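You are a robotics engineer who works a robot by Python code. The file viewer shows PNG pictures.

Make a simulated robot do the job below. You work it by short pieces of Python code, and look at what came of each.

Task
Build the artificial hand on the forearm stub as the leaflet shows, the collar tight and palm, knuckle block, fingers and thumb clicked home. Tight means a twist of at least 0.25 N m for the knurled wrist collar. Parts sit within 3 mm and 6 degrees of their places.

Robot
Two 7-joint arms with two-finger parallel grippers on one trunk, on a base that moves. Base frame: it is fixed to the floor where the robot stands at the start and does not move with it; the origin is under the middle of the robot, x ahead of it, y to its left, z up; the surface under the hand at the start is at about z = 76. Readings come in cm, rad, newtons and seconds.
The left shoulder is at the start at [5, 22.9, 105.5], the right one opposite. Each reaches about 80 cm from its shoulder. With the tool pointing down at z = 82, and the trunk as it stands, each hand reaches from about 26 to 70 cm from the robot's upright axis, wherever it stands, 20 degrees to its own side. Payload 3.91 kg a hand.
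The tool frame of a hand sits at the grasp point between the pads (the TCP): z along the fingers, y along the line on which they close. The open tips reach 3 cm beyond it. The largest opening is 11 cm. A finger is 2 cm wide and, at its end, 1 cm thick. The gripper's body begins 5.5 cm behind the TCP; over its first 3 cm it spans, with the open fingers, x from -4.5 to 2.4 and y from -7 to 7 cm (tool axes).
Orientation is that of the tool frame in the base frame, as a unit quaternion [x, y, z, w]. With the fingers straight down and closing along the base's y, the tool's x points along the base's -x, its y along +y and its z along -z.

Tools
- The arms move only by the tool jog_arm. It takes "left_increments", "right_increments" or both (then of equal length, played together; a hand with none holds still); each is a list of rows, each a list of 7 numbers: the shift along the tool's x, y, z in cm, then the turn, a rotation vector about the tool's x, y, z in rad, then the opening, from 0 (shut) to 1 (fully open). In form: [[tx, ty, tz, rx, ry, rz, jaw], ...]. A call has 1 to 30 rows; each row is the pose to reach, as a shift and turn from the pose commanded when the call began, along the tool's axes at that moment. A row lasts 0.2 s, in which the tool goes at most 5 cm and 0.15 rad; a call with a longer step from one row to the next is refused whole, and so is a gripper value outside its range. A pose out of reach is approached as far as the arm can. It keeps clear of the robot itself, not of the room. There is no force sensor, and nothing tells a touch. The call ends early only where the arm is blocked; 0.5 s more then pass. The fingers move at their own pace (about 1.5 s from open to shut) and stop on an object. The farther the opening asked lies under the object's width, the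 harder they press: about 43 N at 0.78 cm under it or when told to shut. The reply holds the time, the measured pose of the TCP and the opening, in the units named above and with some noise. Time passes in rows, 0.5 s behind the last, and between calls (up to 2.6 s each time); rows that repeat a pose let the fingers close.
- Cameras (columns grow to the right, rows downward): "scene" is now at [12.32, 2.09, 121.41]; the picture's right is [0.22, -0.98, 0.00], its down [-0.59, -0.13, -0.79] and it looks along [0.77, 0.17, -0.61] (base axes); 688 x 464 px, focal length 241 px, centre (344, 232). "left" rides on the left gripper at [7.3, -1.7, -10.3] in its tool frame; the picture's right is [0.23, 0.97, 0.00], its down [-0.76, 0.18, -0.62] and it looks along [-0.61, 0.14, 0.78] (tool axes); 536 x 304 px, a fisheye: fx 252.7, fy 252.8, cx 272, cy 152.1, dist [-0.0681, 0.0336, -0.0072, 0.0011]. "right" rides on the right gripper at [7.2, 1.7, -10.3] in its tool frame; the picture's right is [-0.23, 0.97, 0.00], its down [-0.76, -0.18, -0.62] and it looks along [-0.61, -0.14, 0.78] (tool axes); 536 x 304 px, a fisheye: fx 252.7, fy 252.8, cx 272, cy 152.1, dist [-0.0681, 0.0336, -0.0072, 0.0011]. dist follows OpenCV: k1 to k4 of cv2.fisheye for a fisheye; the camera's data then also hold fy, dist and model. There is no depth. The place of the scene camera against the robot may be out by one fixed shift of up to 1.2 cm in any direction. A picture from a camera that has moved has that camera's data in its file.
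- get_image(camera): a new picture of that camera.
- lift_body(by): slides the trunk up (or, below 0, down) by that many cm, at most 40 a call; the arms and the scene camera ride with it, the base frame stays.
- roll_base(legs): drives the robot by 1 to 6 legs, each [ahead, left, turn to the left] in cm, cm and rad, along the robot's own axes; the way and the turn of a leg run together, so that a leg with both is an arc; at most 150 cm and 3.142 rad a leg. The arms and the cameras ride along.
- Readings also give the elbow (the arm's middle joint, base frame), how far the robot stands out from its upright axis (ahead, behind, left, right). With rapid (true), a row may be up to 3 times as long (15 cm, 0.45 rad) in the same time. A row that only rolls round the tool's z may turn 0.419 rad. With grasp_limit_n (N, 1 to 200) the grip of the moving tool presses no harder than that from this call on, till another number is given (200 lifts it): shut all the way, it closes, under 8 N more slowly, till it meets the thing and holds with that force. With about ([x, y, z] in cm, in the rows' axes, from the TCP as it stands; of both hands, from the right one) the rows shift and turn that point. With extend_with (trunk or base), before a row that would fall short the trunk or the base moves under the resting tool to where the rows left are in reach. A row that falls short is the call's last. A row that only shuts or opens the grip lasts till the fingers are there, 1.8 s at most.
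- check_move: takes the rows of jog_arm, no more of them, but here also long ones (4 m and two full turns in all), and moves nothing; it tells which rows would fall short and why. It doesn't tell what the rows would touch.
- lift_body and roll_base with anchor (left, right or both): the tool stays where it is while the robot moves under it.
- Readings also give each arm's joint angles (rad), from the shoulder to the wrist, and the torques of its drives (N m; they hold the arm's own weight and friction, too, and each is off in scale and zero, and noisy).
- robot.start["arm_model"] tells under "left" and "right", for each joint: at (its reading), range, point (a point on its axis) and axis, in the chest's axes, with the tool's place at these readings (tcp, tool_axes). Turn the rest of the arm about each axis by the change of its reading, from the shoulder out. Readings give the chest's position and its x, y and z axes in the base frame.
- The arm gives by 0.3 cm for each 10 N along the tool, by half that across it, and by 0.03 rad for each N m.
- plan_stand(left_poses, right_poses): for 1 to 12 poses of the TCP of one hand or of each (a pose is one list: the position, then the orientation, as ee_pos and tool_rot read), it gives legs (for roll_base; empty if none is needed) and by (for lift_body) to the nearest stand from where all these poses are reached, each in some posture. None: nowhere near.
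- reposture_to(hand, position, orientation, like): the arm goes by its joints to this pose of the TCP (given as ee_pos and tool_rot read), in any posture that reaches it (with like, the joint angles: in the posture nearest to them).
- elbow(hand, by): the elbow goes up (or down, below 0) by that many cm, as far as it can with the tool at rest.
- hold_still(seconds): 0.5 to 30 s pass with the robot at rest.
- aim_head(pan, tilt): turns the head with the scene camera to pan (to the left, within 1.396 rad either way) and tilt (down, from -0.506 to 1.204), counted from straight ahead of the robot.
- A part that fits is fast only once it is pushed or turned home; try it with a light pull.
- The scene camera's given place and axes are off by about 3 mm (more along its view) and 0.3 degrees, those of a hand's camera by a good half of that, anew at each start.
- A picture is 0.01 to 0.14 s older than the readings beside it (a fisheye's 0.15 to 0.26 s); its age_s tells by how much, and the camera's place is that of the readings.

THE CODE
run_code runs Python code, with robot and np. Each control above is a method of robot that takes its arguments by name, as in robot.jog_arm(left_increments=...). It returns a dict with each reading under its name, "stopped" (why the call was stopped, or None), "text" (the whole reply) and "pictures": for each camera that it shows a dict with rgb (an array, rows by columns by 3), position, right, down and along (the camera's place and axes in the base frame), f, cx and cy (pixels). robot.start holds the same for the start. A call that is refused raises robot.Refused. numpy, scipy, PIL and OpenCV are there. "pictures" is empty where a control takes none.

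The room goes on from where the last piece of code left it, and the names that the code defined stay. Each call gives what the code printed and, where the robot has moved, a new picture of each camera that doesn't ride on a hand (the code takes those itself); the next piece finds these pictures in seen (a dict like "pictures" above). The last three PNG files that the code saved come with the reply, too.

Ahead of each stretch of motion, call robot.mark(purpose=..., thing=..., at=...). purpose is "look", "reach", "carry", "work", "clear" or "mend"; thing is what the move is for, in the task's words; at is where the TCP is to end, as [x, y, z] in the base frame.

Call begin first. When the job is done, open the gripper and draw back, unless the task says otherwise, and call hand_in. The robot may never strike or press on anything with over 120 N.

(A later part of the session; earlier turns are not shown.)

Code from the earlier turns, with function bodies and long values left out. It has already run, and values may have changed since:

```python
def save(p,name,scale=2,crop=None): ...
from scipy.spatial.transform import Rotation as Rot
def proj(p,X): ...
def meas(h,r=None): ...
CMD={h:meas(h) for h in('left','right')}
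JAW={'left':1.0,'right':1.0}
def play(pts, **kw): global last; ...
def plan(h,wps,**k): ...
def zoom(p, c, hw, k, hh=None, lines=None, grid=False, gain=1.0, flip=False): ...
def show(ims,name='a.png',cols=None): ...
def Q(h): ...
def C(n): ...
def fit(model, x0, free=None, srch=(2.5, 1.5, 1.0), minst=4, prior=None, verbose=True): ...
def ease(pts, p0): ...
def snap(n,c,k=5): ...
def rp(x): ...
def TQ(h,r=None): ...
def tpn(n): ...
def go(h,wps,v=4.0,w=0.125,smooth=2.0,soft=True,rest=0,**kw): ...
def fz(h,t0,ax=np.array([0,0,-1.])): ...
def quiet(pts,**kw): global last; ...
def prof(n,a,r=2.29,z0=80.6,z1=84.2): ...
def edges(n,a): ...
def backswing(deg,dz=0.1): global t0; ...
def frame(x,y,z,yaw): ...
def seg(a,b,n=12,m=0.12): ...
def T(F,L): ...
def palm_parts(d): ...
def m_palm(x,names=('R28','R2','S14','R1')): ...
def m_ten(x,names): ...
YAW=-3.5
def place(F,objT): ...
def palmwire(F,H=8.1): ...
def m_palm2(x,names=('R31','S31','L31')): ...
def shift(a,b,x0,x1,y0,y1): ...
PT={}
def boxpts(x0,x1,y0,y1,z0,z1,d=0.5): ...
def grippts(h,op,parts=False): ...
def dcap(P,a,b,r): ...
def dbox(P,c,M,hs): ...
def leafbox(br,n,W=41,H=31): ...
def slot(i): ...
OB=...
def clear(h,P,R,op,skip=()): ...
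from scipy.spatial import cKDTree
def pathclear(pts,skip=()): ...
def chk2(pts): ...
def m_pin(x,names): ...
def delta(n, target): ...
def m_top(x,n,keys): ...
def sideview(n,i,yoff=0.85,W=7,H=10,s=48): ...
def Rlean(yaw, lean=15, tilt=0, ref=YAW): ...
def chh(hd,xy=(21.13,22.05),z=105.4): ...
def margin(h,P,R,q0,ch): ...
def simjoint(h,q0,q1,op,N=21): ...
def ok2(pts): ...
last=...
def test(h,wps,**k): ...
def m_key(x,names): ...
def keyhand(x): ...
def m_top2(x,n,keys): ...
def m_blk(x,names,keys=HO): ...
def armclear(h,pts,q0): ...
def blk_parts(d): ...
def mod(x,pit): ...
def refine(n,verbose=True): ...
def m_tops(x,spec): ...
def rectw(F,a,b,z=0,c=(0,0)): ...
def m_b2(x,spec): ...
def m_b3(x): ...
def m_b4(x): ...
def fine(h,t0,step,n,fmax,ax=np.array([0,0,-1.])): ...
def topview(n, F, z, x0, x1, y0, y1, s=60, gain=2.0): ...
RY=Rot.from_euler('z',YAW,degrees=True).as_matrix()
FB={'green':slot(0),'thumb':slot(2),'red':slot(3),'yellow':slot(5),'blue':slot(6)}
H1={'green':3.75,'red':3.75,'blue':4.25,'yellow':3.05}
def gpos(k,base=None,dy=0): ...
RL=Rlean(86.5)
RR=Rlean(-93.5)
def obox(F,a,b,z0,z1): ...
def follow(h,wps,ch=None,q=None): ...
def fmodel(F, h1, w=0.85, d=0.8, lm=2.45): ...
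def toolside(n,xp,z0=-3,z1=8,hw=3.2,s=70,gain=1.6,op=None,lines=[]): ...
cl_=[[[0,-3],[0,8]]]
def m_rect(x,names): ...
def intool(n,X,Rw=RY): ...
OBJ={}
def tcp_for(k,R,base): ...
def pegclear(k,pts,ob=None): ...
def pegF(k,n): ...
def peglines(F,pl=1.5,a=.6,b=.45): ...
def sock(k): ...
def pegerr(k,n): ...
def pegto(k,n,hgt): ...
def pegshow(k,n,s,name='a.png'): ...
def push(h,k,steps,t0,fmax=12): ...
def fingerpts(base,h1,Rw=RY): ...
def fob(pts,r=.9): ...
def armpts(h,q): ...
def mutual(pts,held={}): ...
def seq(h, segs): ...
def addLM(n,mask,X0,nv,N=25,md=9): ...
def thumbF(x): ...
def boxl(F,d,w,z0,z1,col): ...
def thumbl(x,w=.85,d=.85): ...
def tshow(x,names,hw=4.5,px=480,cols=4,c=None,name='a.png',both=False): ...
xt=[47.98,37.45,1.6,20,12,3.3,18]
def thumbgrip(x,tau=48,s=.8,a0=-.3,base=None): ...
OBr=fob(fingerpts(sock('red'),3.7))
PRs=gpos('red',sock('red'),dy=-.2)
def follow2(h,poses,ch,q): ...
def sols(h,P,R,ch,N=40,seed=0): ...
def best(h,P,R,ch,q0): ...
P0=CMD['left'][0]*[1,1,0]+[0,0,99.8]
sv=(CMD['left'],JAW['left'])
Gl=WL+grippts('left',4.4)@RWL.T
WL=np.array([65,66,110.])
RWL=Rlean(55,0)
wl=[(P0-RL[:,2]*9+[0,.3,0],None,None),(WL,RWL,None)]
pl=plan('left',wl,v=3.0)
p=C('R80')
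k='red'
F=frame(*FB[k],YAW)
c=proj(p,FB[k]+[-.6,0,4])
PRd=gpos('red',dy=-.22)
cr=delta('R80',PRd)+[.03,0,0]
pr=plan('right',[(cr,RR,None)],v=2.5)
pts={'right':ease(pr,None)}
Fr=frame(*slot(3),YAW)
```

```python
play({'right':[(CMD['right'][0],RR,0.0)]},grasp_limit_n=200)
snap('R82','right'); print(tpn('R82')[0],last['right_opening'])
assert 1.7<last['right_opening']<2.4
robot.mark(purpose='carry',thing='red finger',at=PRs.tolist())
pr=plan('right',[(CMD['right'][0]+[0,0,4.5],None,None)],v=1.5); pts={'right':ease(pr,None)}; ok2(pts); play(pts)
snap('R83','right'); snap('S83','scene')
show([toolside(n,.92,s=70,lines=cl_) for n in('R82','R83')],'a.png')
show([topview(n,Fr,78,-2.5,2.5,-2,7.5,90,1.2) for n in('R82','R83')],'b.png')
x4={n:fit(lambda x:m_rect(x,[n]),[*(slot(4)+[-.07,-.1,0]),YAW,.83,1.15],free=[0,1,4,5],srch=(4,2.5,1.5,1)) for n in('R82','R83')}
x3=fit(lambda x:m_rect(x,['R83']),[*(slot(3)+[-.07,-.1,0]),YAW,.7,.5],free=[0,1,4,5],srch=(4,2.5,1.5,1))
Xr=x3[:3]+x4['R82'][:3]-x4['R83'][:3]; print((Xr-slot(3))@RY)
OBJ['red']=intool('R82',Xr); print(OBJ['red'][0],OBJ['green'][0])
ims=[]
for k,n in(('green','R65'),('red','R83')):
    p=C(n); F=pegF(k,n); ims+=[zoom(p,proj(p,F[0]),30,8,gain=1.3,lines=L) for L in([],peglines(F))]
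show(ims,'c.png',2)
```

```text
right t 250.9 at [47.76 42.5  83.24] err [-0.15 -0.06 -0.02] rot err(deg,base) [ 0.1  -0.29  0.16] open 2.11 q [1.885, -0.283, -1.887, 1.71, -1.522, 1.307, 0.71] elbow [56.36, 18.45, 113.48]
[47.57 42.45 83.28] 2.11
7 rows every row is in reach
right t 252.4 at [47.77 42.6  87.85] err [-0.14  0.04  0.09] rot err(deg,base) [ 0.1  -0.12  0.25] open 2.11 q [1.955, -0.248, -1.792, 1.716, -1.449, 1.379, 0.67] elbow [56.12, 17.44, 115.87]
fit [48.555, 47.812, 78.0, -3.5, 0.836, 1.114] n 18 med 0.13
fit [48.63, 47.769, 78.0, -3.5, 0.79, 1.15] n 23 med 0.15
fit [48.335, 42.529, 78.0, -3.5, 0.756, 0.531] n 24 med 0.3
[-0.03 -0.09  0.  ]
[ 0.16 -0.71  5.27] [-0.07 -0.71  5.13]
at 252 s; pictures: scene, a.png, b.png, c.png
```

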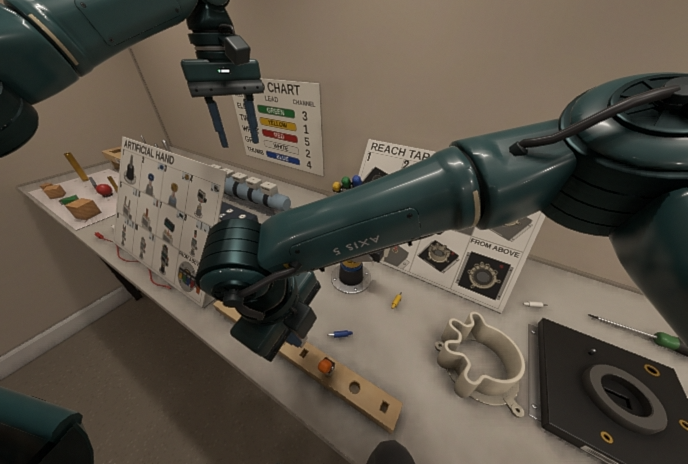

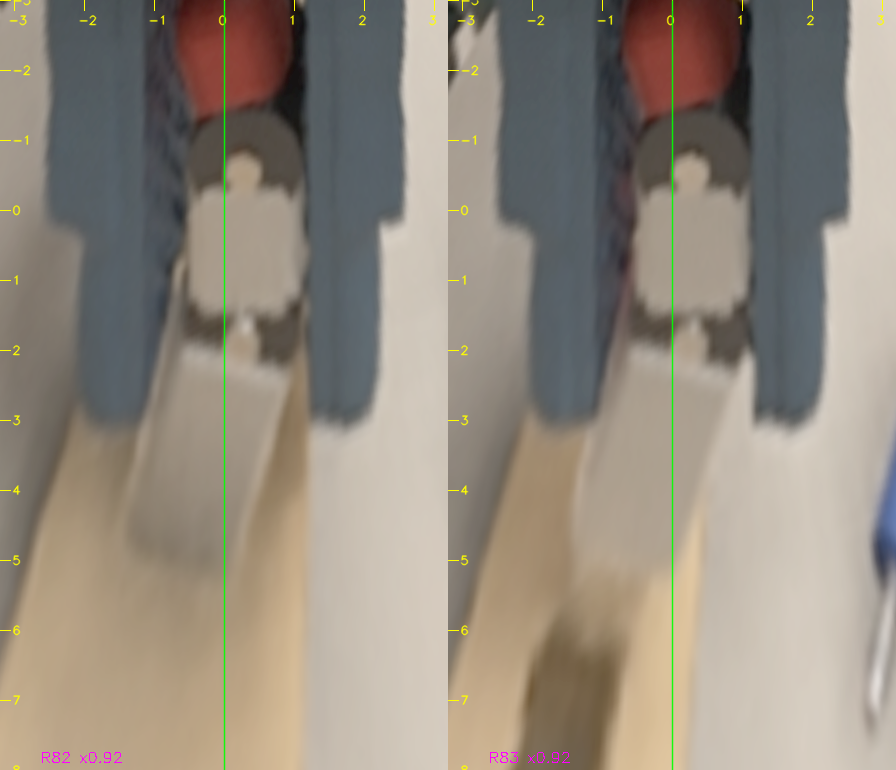

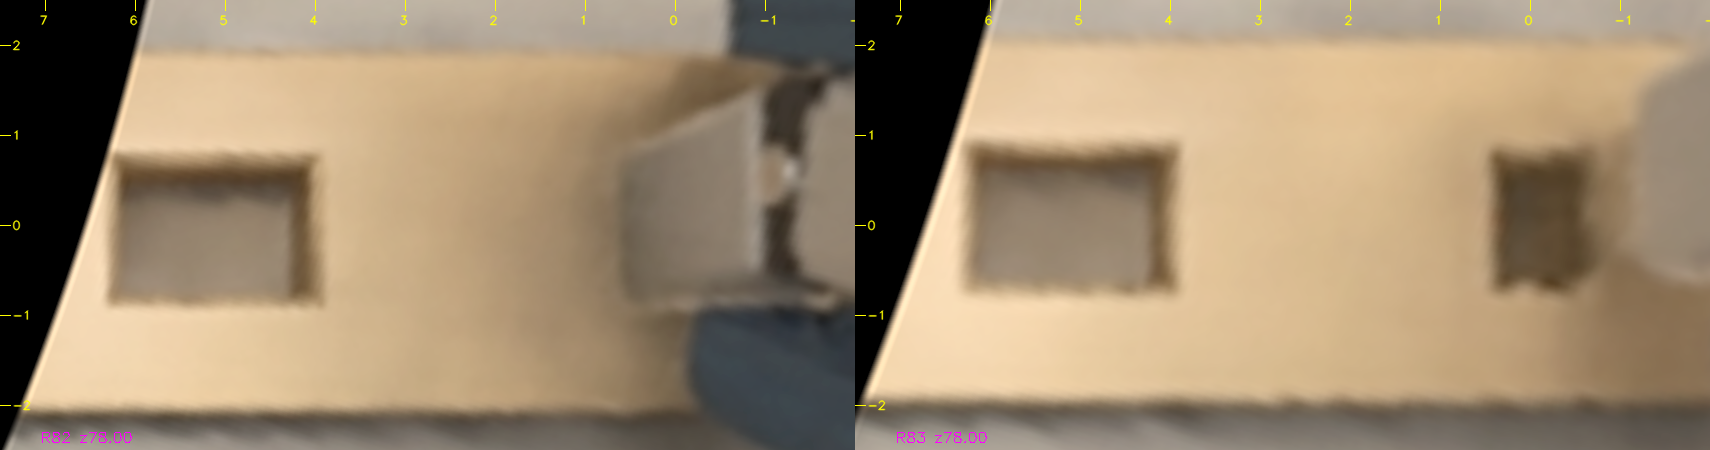

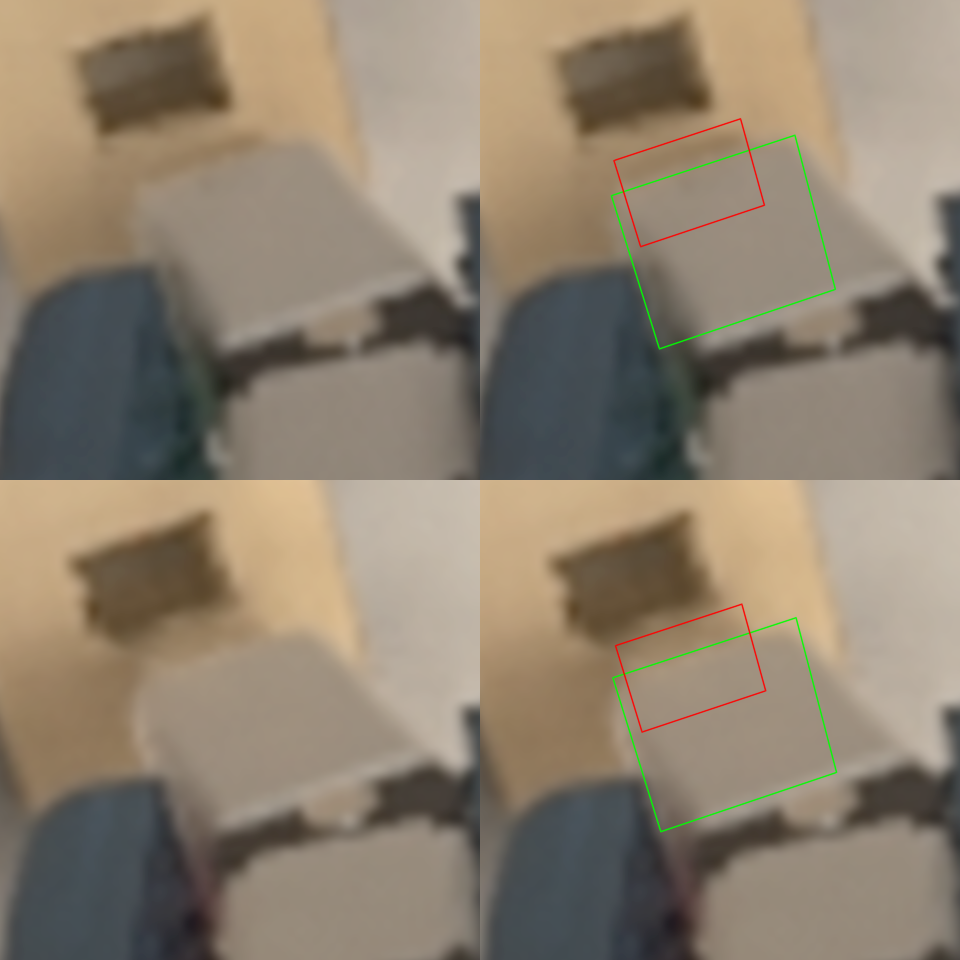

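```python
OBJ['red'][0][0]=.13; OB.pop('red')
Pr=tcp_for('red',RR,sock('red')+RY@[0,-.3,2.6])+[.2,0,0]
pr=plan('right',[([50.5,42,96],None,None),([59.5,39,105.5],None,None),(Pr+[-3.5,-1.5,2.0],None,None),(Pr+[0,-.9,.8],None,None),(Pr,None,None)],v=3.2)
pts={'right':ease(pr,None)+[pr[-1]]}
pathclear(pts); mutual(pts); pegclear('red',pts['right']); cs=[float(clear('right',P,R,2.1)[0]) for P,R,j in pts['right']]; print(cs); assert min(cs)>.6
ok2(pts); play(pts)
snap('R84','right'); refine('R84'); snap('S84','scene'); pegerr('red','R84'); pegshow('red','R84','S84'); save(C('R84'),'b.png',2)
```

```text
right min (np.float64(0.71), 'blue', 13) 
left min (np.float64(3.56), 'leaf1', 0) 
hand to hand 6.2 13
mutual [9.1, 9.7, 10.9, 12.2, 10.3, 8.7, 7.5, 6.7, 6.6, 6.5, 6.3, 6.3, 6.2, 6.2, 6.2]
to head 19.0
{'right': array([ 2.02, -0.03, -1.69,  1.15, -1.37,  1.62, -0.1 ]), 'left': array([ 2.11,  0.65, -1.74,  1.04,  1.86, -1.93,  1.1 ])}
[(3.2, 'rack'), (3.5, 'thumb'), (5.0, 'thumb'), (7.0, 'thumb'), (9.3, 'thumb'), (11.7, 'block'), (9.6, 'block'), (7.4, 'blue'), (5.1, 'blue'), (3.1, 'block'), (1.8, 'blue'), (1.0, 'blue'), (0.8, 'blue'), (0.8, 'blue'), (0.8, 'blue')]
[3.81, 4.5, 6.5, 9.02, 9.27, 7.88, 7.52, 5.95, 3.85, 2.38, 1.82, 0.96, 0.74, 0.71, 0.71]
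15 rows every row is in reach
right t 255.5 at [ 68.85  40.17 103.04] err [-0.36 -0.1   0.01] rot err(deg,base) [ 0.02 -0.2   0.24] open 2.1 q [2.019, -0.021, -1.682, 1.162, -1.375, 1.62, -0.091] elbow [58.27, 11.19, 118.41]
R84 44 feat [-0.15  0.02  0.  ] [-0.07  0.03 -0.13] med 0.08
R84 peg base - socket [-0.21 -0.32  2.73]
at 256 s; pictures: scene, a.png, b.png
```

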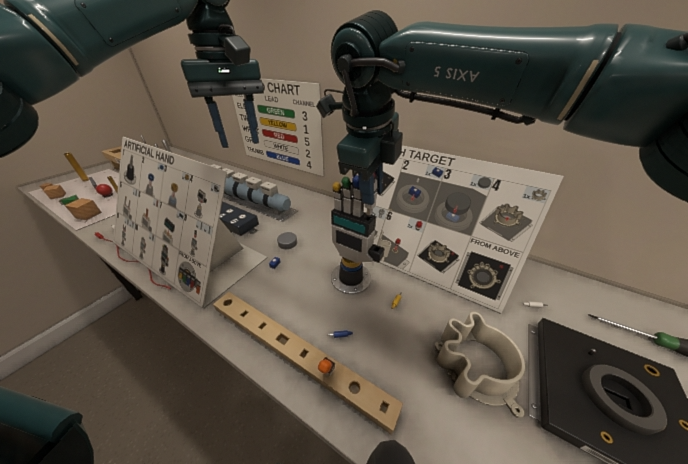

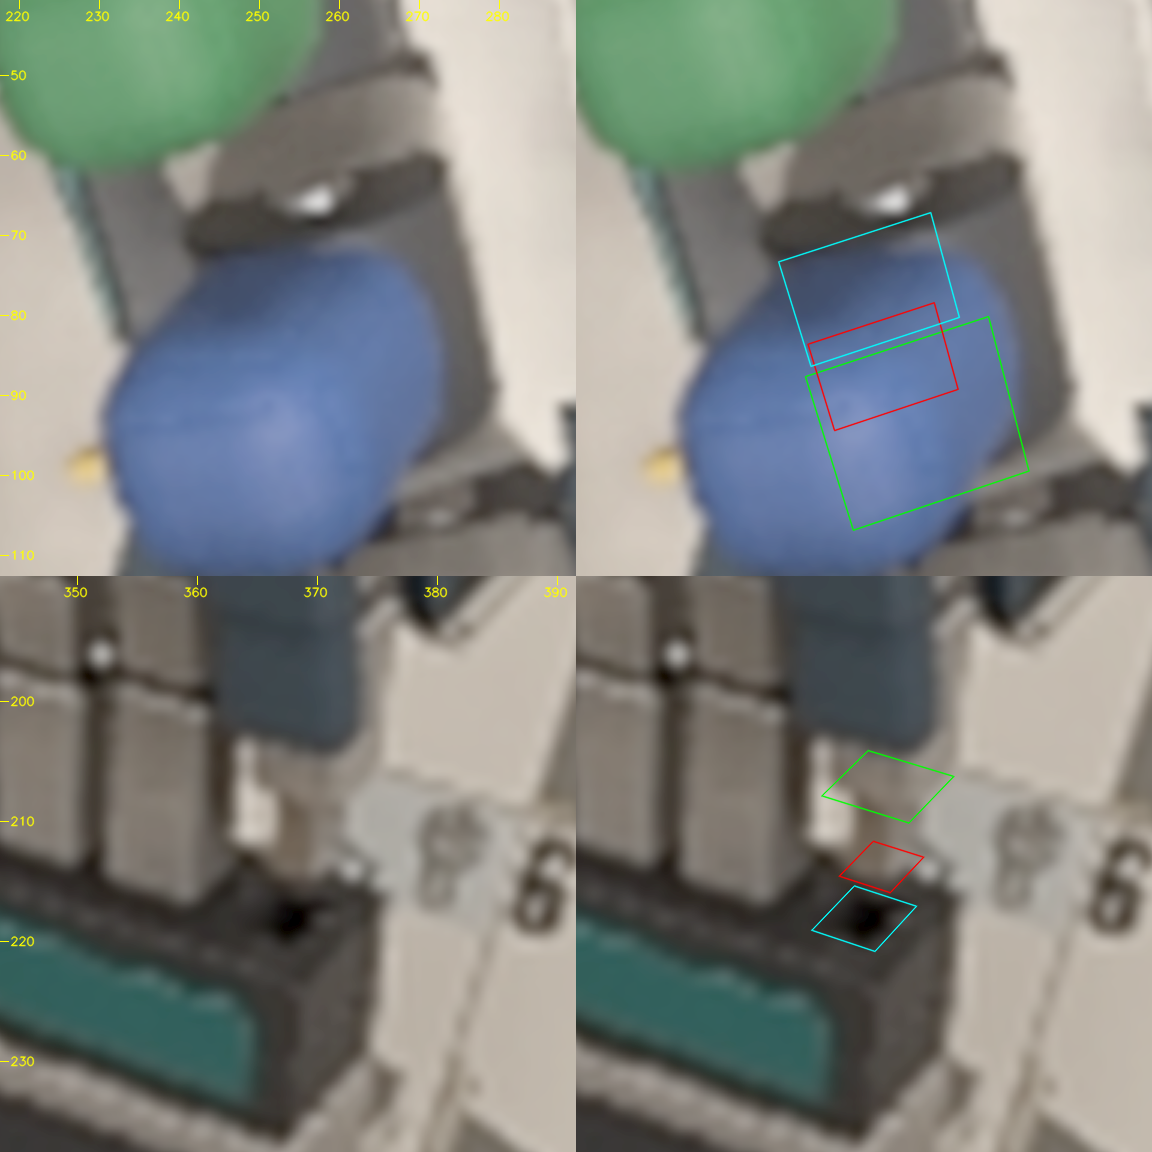

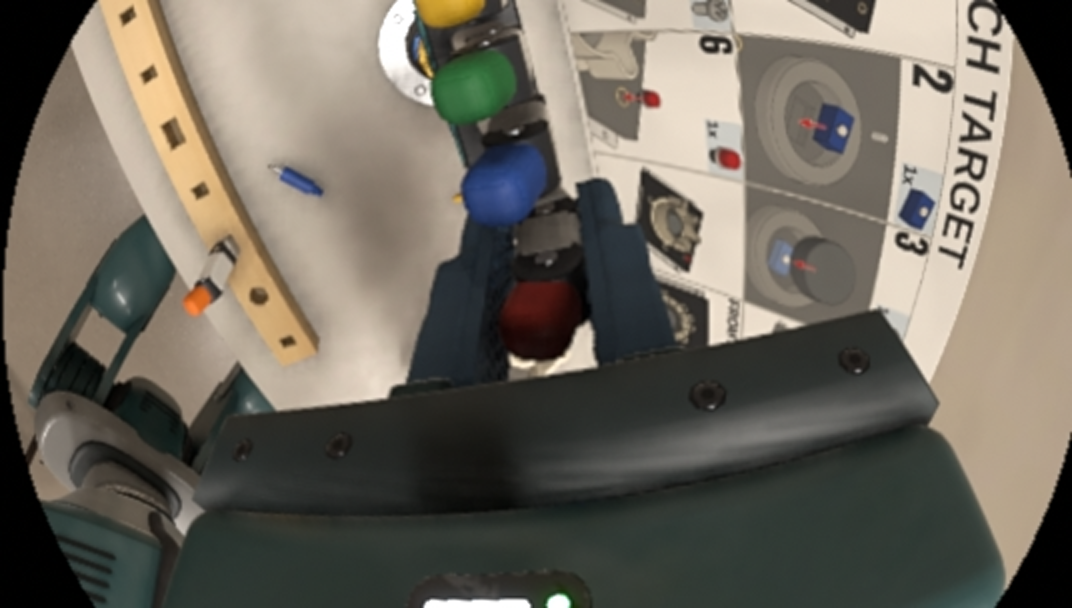

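```python
for n in('R68','R69'): refine(n); pegerr('green',n)
go('right',[(pegto('red','R84',1.9)+[-.06,0,0],None,None)],v=1,rest=1)
snap('R85','right'); refine('R85'); snap('S85','scene'); pegerr('red','R85'); t0=TQ('right'); pegshow('red','R85','S85')
```

```text
R68 57 feat [ 0.13 -0.06 -0.13] [-0.22 -0.13 -0.11] med 0.08
R68 peg base - socket [ 0.01 -0.04  0.64]
R69 58 feat [ 0.04 -0.12 -0.04] [-0.31 -0.14 -0.2 ] med 0.09
R69 peg base - socket [ 0.03 -0.02  0.03]
right t 256.8 at [ 69.32  40.49 102.25] err [-0.06 -0.08  0.05] rot err(deg,base) [ 0.1  -0.12  0.25] open 2.1 q [2.005, -0.028, -1.691, 1.154, -1.386, 1.606, -0.093] elbow [58.45, 11.64, 118.11]
R85 45 feat [ 0.1  -0.14 -0.01] [-0.06 -0.04  0.02] med 0.07
R85 peg base - socket [ 0.14 -0.03  1.8 ]
at 257 s; pictures: scene, a.png
```

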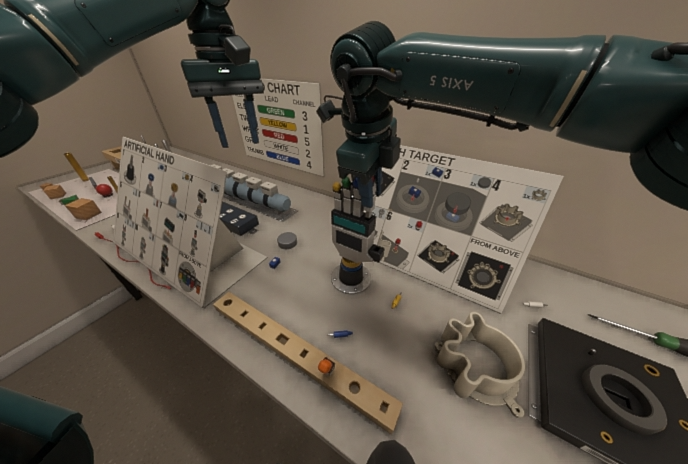

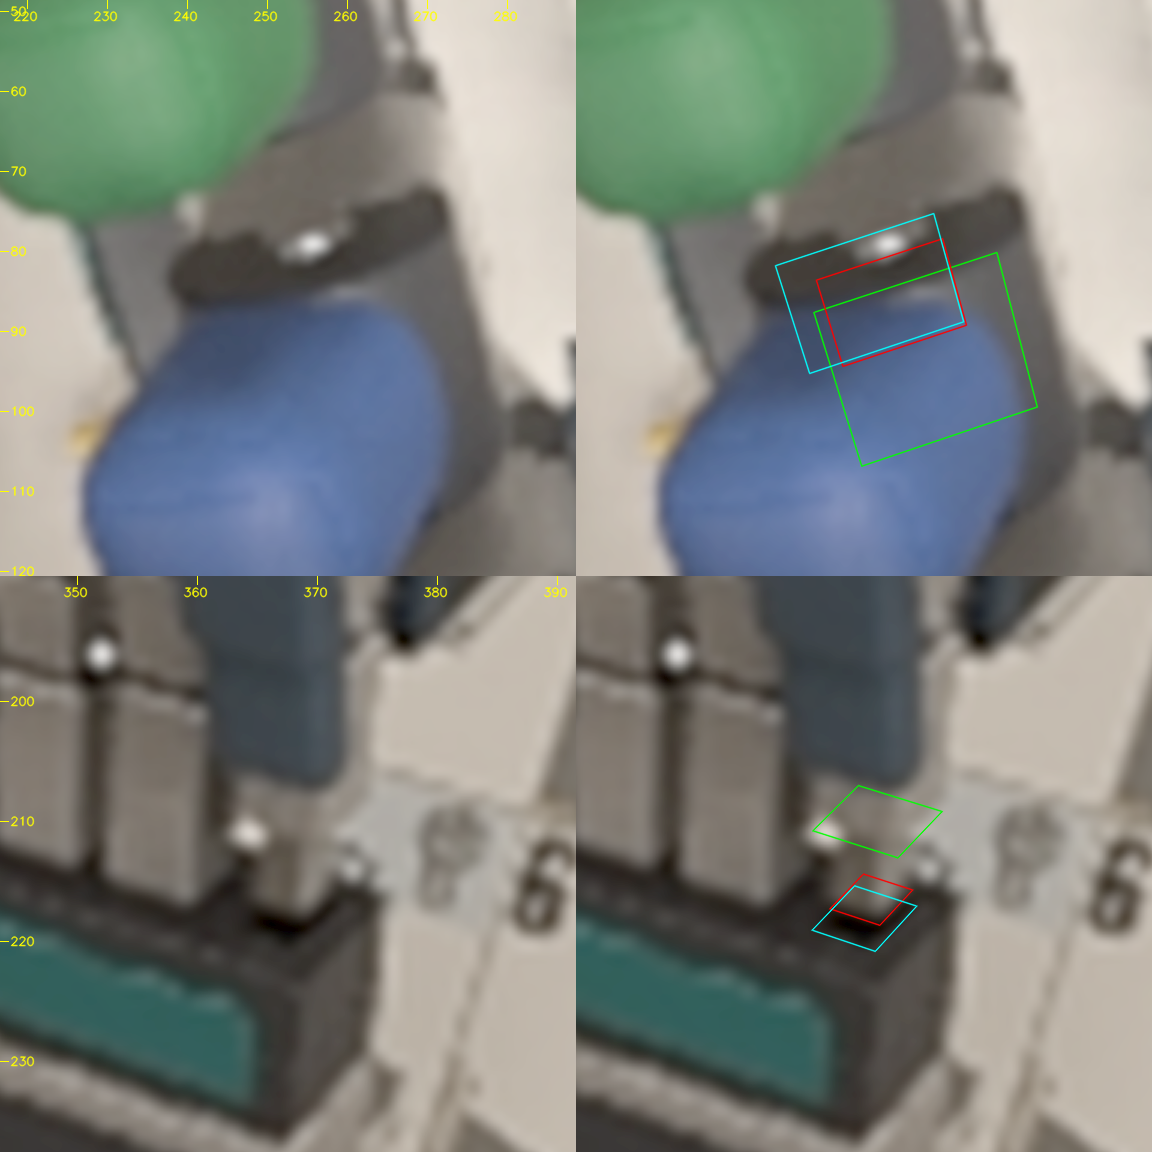

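```python
robot.mark(purpose='work',thing='red finger',at=(CMD['right'][0]-[0,0,1.8]).tolist())
P,R=CMD['right']; d=np.array([-.12,.02,0]); quiet({'right':[(P+d+[0,0,-.12],R,0.0),(P+d+[0,0,-.45],R,0.0),(P+d+[0,0,-.8],R,0.0)]})
f,F=fz('right',t0); snap('tmp','right',2); refine('tmp',False); e=pegerr('red','tmp'); print(f,F,meas('right')[0],CMD['right'][0])
if e[2]<1.3 and f<9:
    push('right','red',[1.4,.4,.3],t0,fmax=21)
snap('R86','right'); refine('R86'); snap('S86','scene'); pegshow('red','R86','S86')
```

```text
tmp peg base - socket [-0.06  0.14  1.33]
6.01499400966212 [ 0.44  1.89 -6.01 -0.04 -0.1  -0.03] [ 69.13  40.6  101.46] [ 69.26  40.59 101.4 ]
R86 46 feat [ 0.08 -0.11 -0.28] [-0.05 -0.02 -0.08] med 0.09
at 258 s; pictures: scene, a.png
```

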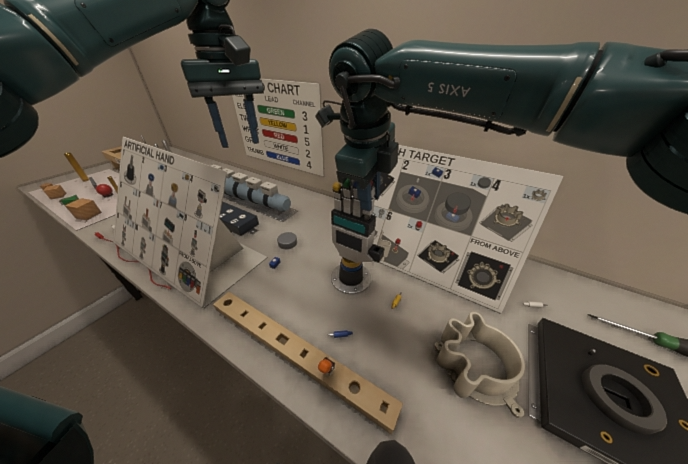

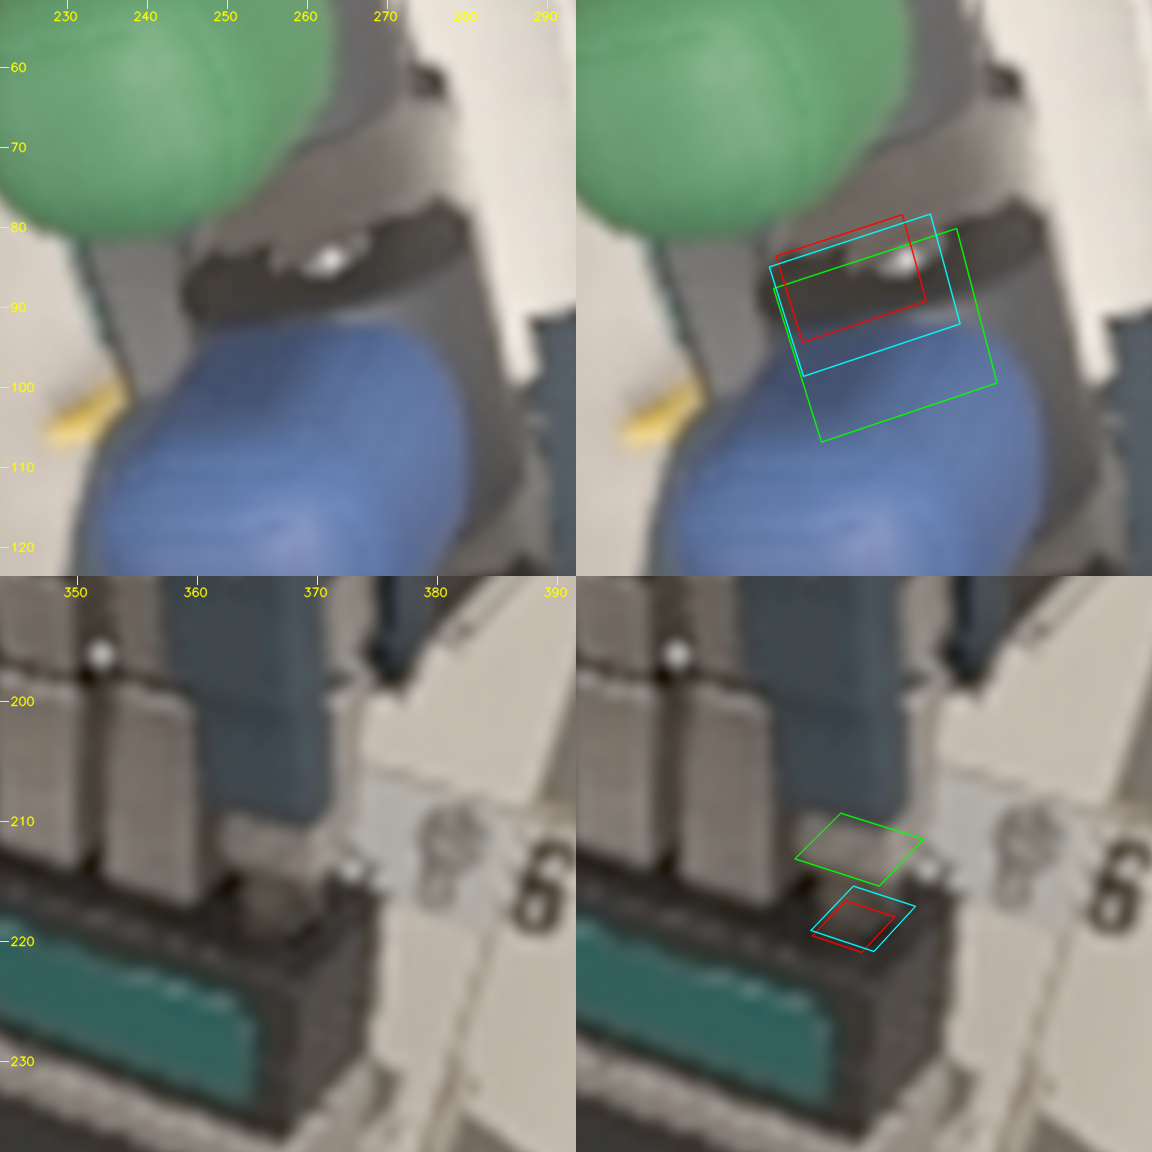

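```python
P,R=CMD['right']; quiet({'right':[(P+[.03,-.15,.08],R,0.0),(P+[.03,-.15,-.05],R,0.0)]})
f,F=fz('right',t0); snap('R87','right'); refine('R87'); snap('S87','scene'); e=pegerr('red','R87'); print(f,F,meas('right')[0],CMD['right'][0]); pegshow('red','R87','S87')
```

```text
R87 46 feat [-0.03 -0.09 -0.05] [-0.08 -0.01  0.14] med 0.07
R87 peg base - socket [-0.01 -0.02  1.12]
2.635396876868597 [ 0.43 -0.7  -2.64 -0.16  0.19  0.  ] [ 69.07  40.46 101.43] [ 69.29  40.44 101.35]
at 258 s; pictures: scene, a.png
```

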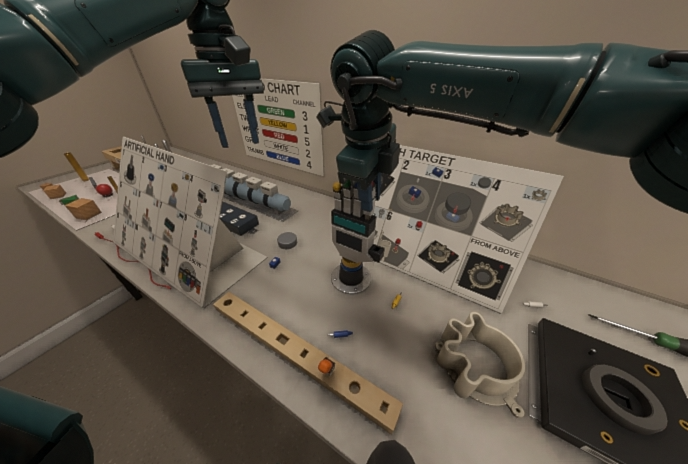

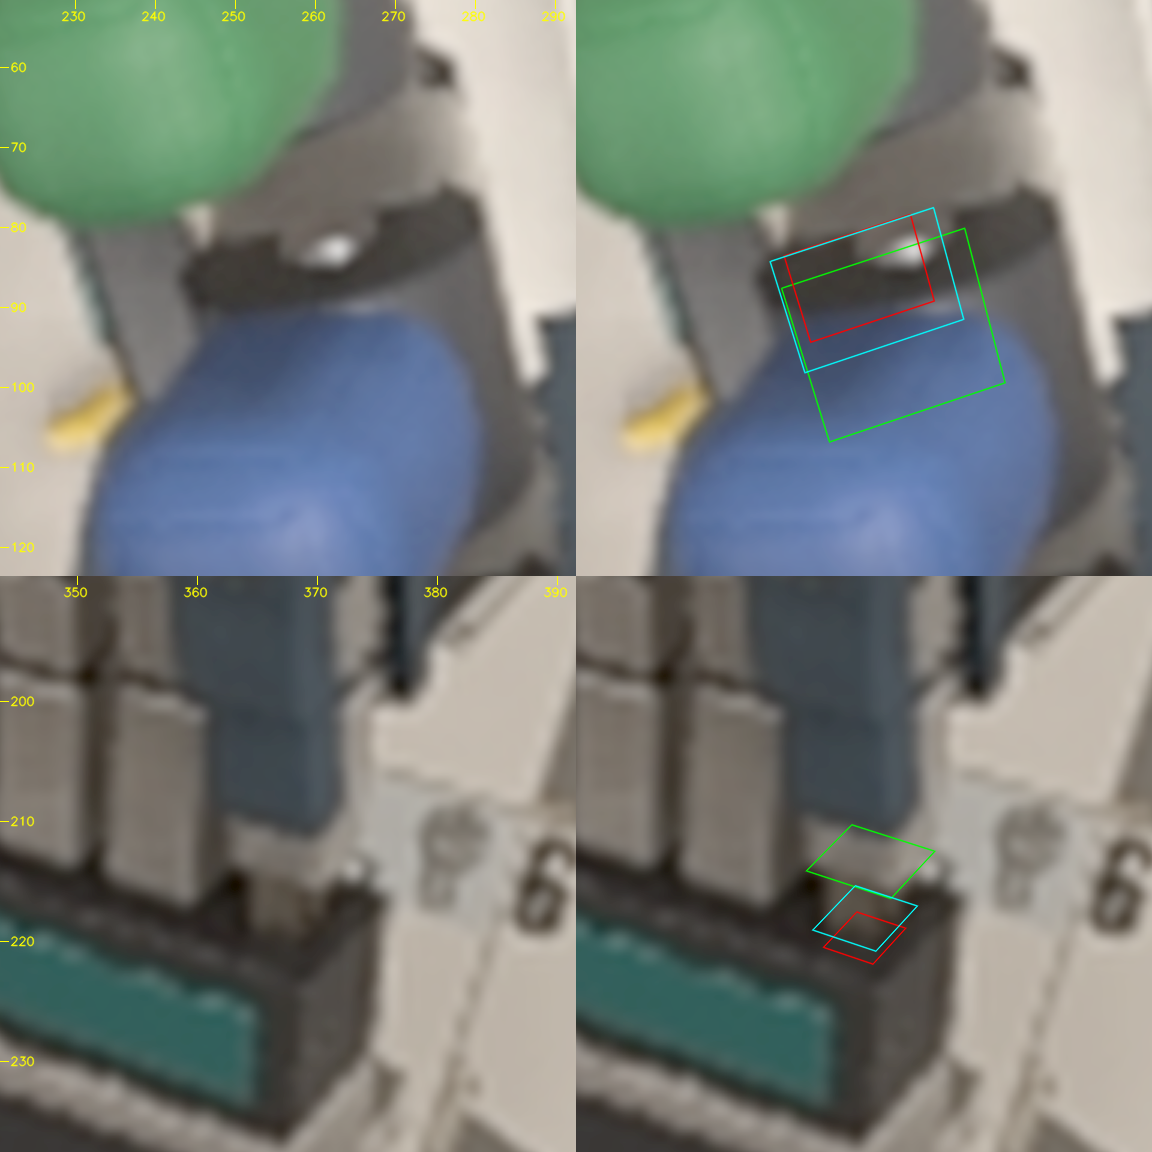

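```python
push('right','red',[.8,.7,.3,.2],t0,fmax=21)
snap('R88','right'); refine('R88'); snap('S88','scene'); pegshow('red','R88','S88')
```

```text
cmd 100.55 meas [ 69.15  40.55 100.79] peg [-0.01 -0.03  0.69] F 10.4 [-0.93 -1.17] open 2.1
cmd 99.85 meas [ 69.17  40.47 100.34] peg [ 0.01 -0.02 -0.05] F 14.8 [-2.32 -3.2 ] open 2.1
cmd 99.55 meas [ 69.16  40.47 100.34] peg [ 0.   -0.02 -0.07] F 22.8 [-0.12 -1.7 ] open 2.1
R88 46 feat [-0.06 -0.07 -0.04] [-0.11 -0.06 -0.16] med 0.09
at 260 s; pictures: scene, a.png
```

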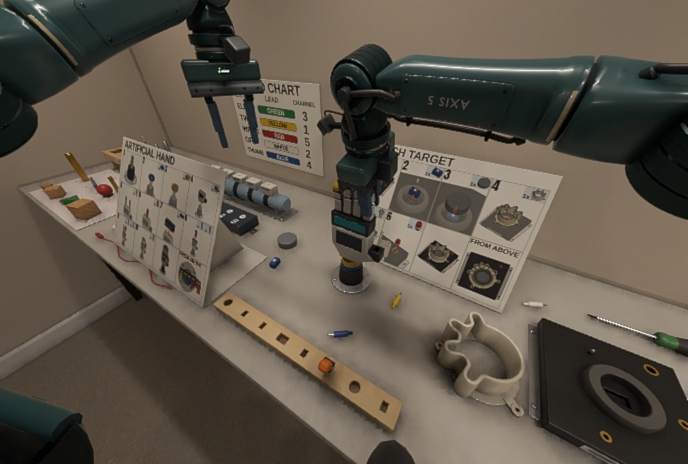

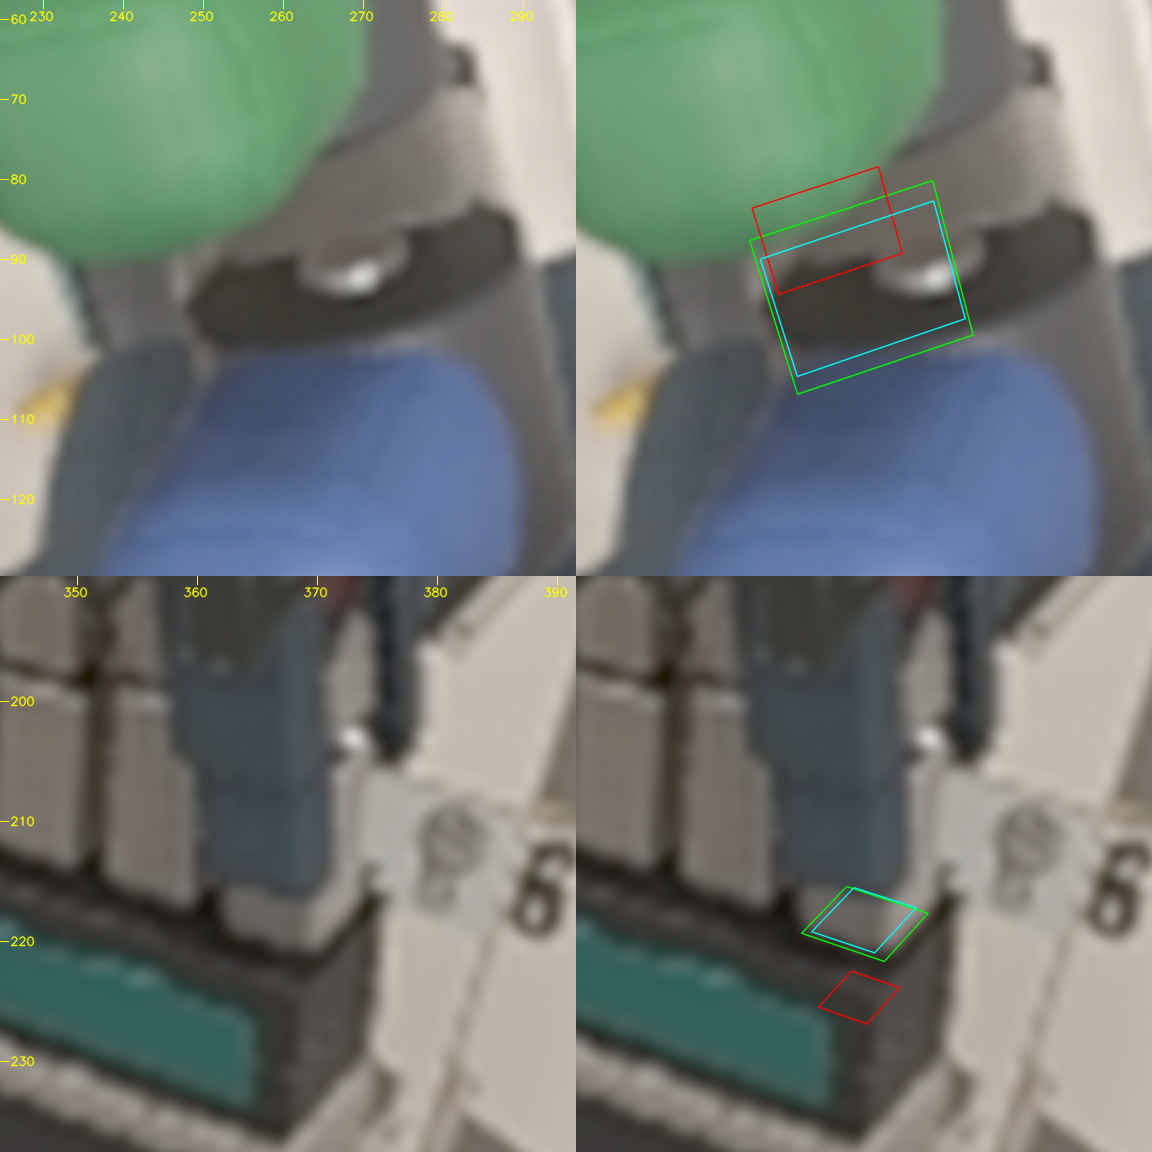

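```python
push('right','red',[-(100.47-CMD['right'][0][2])],t0,fmax=99)
OB['red']=OBr
refine('R80'); 
tshow(xt,['R80','R37','L60','R84'],both=True,hw=4.2)
```

```text
cmd 100.47 meas [ 69.22  40.5  100.36] peg [ 0.04 -0.01 -0.05] F -1.7 [0.38 0.71] open 2.11
R80 17 feat [-0.1  -0.03 -0.02] [-0.03 -0.   -0.02] med 0.04
at 261 s; pictures: scene, a.png
```

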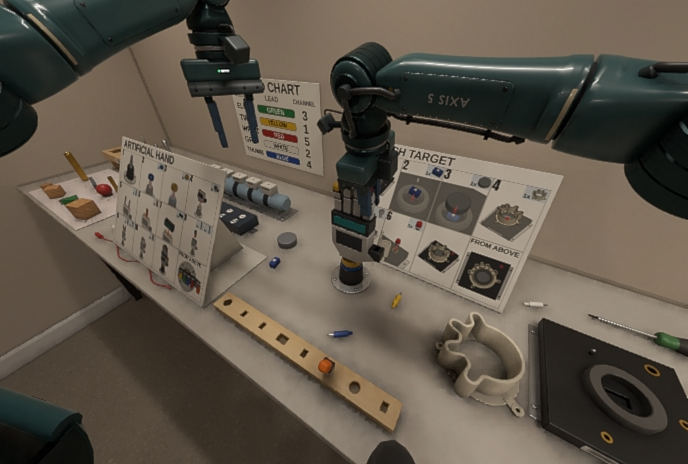

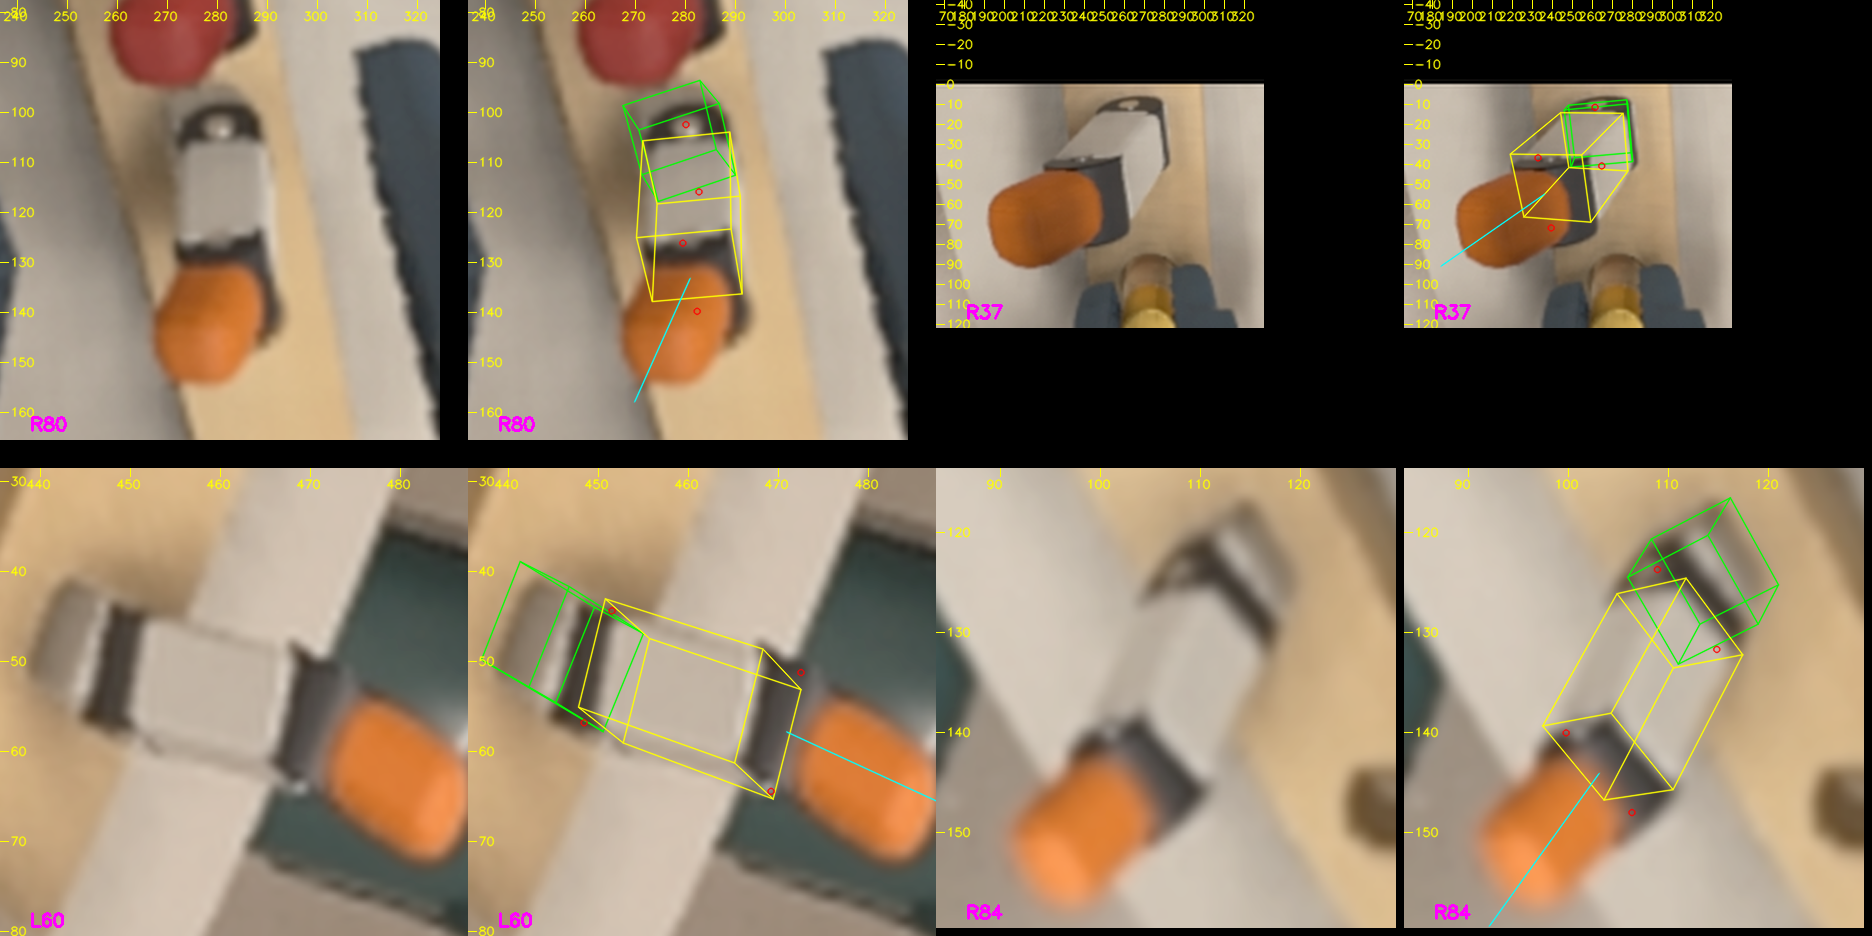

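```python
push('right','red',[-.15],t0,fmax=99)
def thumbF(x):
    bx,by,h1,al,be,L,ga=x[:7]; tw=x[7] if len(x)>7 else 0
    B=frame(bx,by,78.0,YAW); J1=B[0]+RY@[0,0,h1]
    Rm=RY@Rot.from_euler('x',be,degrees=True).as_matrix()@Rot.from_euler('y',-al,degrees=True).as_matrix()@Rot.from_euler('z',tw,degrees=True).as_matrix()
    J2=J1+Rm[:,2]*L; Rt=Rm@Rot.from_euler('y',-ga,degrees=True).as_matrix()
    return B,(J1,Rm),(J2,Rt)
def cyl(p,c,Rm,r=.82,w=.85):
    u=Rm[:,1]; n=np.cross(u,c-p['position']); n/=np.linalg.norm(n); n*=np.sign(n@Rm[:,0]); t=np.linspace(0,2*np.pi,40)
    return [np.linspace(c+n*r-u*w,c+n*r+u*w,10),np.linspace(c-n*r-u*w,c-n*r+u*w,10),c+u*w+r*(np.cos(t)[:,None]*Rm[:,0]+np.sin(t)[:,None]*Rm[:,2])]
def tl(x,p):
    B,M,E=thumbF(x); return cyl(p,M[0],M[1])+cyl(p,E[0],M[1])+boxl(M,.8,.8,.4,x[5]-.4,(255,255,0))
xt=[47.98,37.45,1.6,18.5,12,3.25,18,4]
ims=[]
for n,c,hw,k in(('R37',(240,50),55,5),('R38',(250,35),45,6),('R80',(280,125),34,8)):
    p=C(n); ims+=[zoom(p,c,hw,k,gain=1.3,grid=True)]
for n,c,hw,k in(('R37',(240,50),55,5),('R38',(250,35),45,6),('R80',(280,125),34,8)):
    p=C(n); ims+=[zoom(p,c,hw,k,gain=1.3,lines=tl(xt,p))]
show(ims,'a.png',3)
```

```text
cmd 100.62 meas [ 69.15  40.48 100.48] peg [ 0.02 -0.   -0.04] F -8.6 [-0.07 -0.94] open 2.11
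at 262 s; pictures: scene, a.png
```

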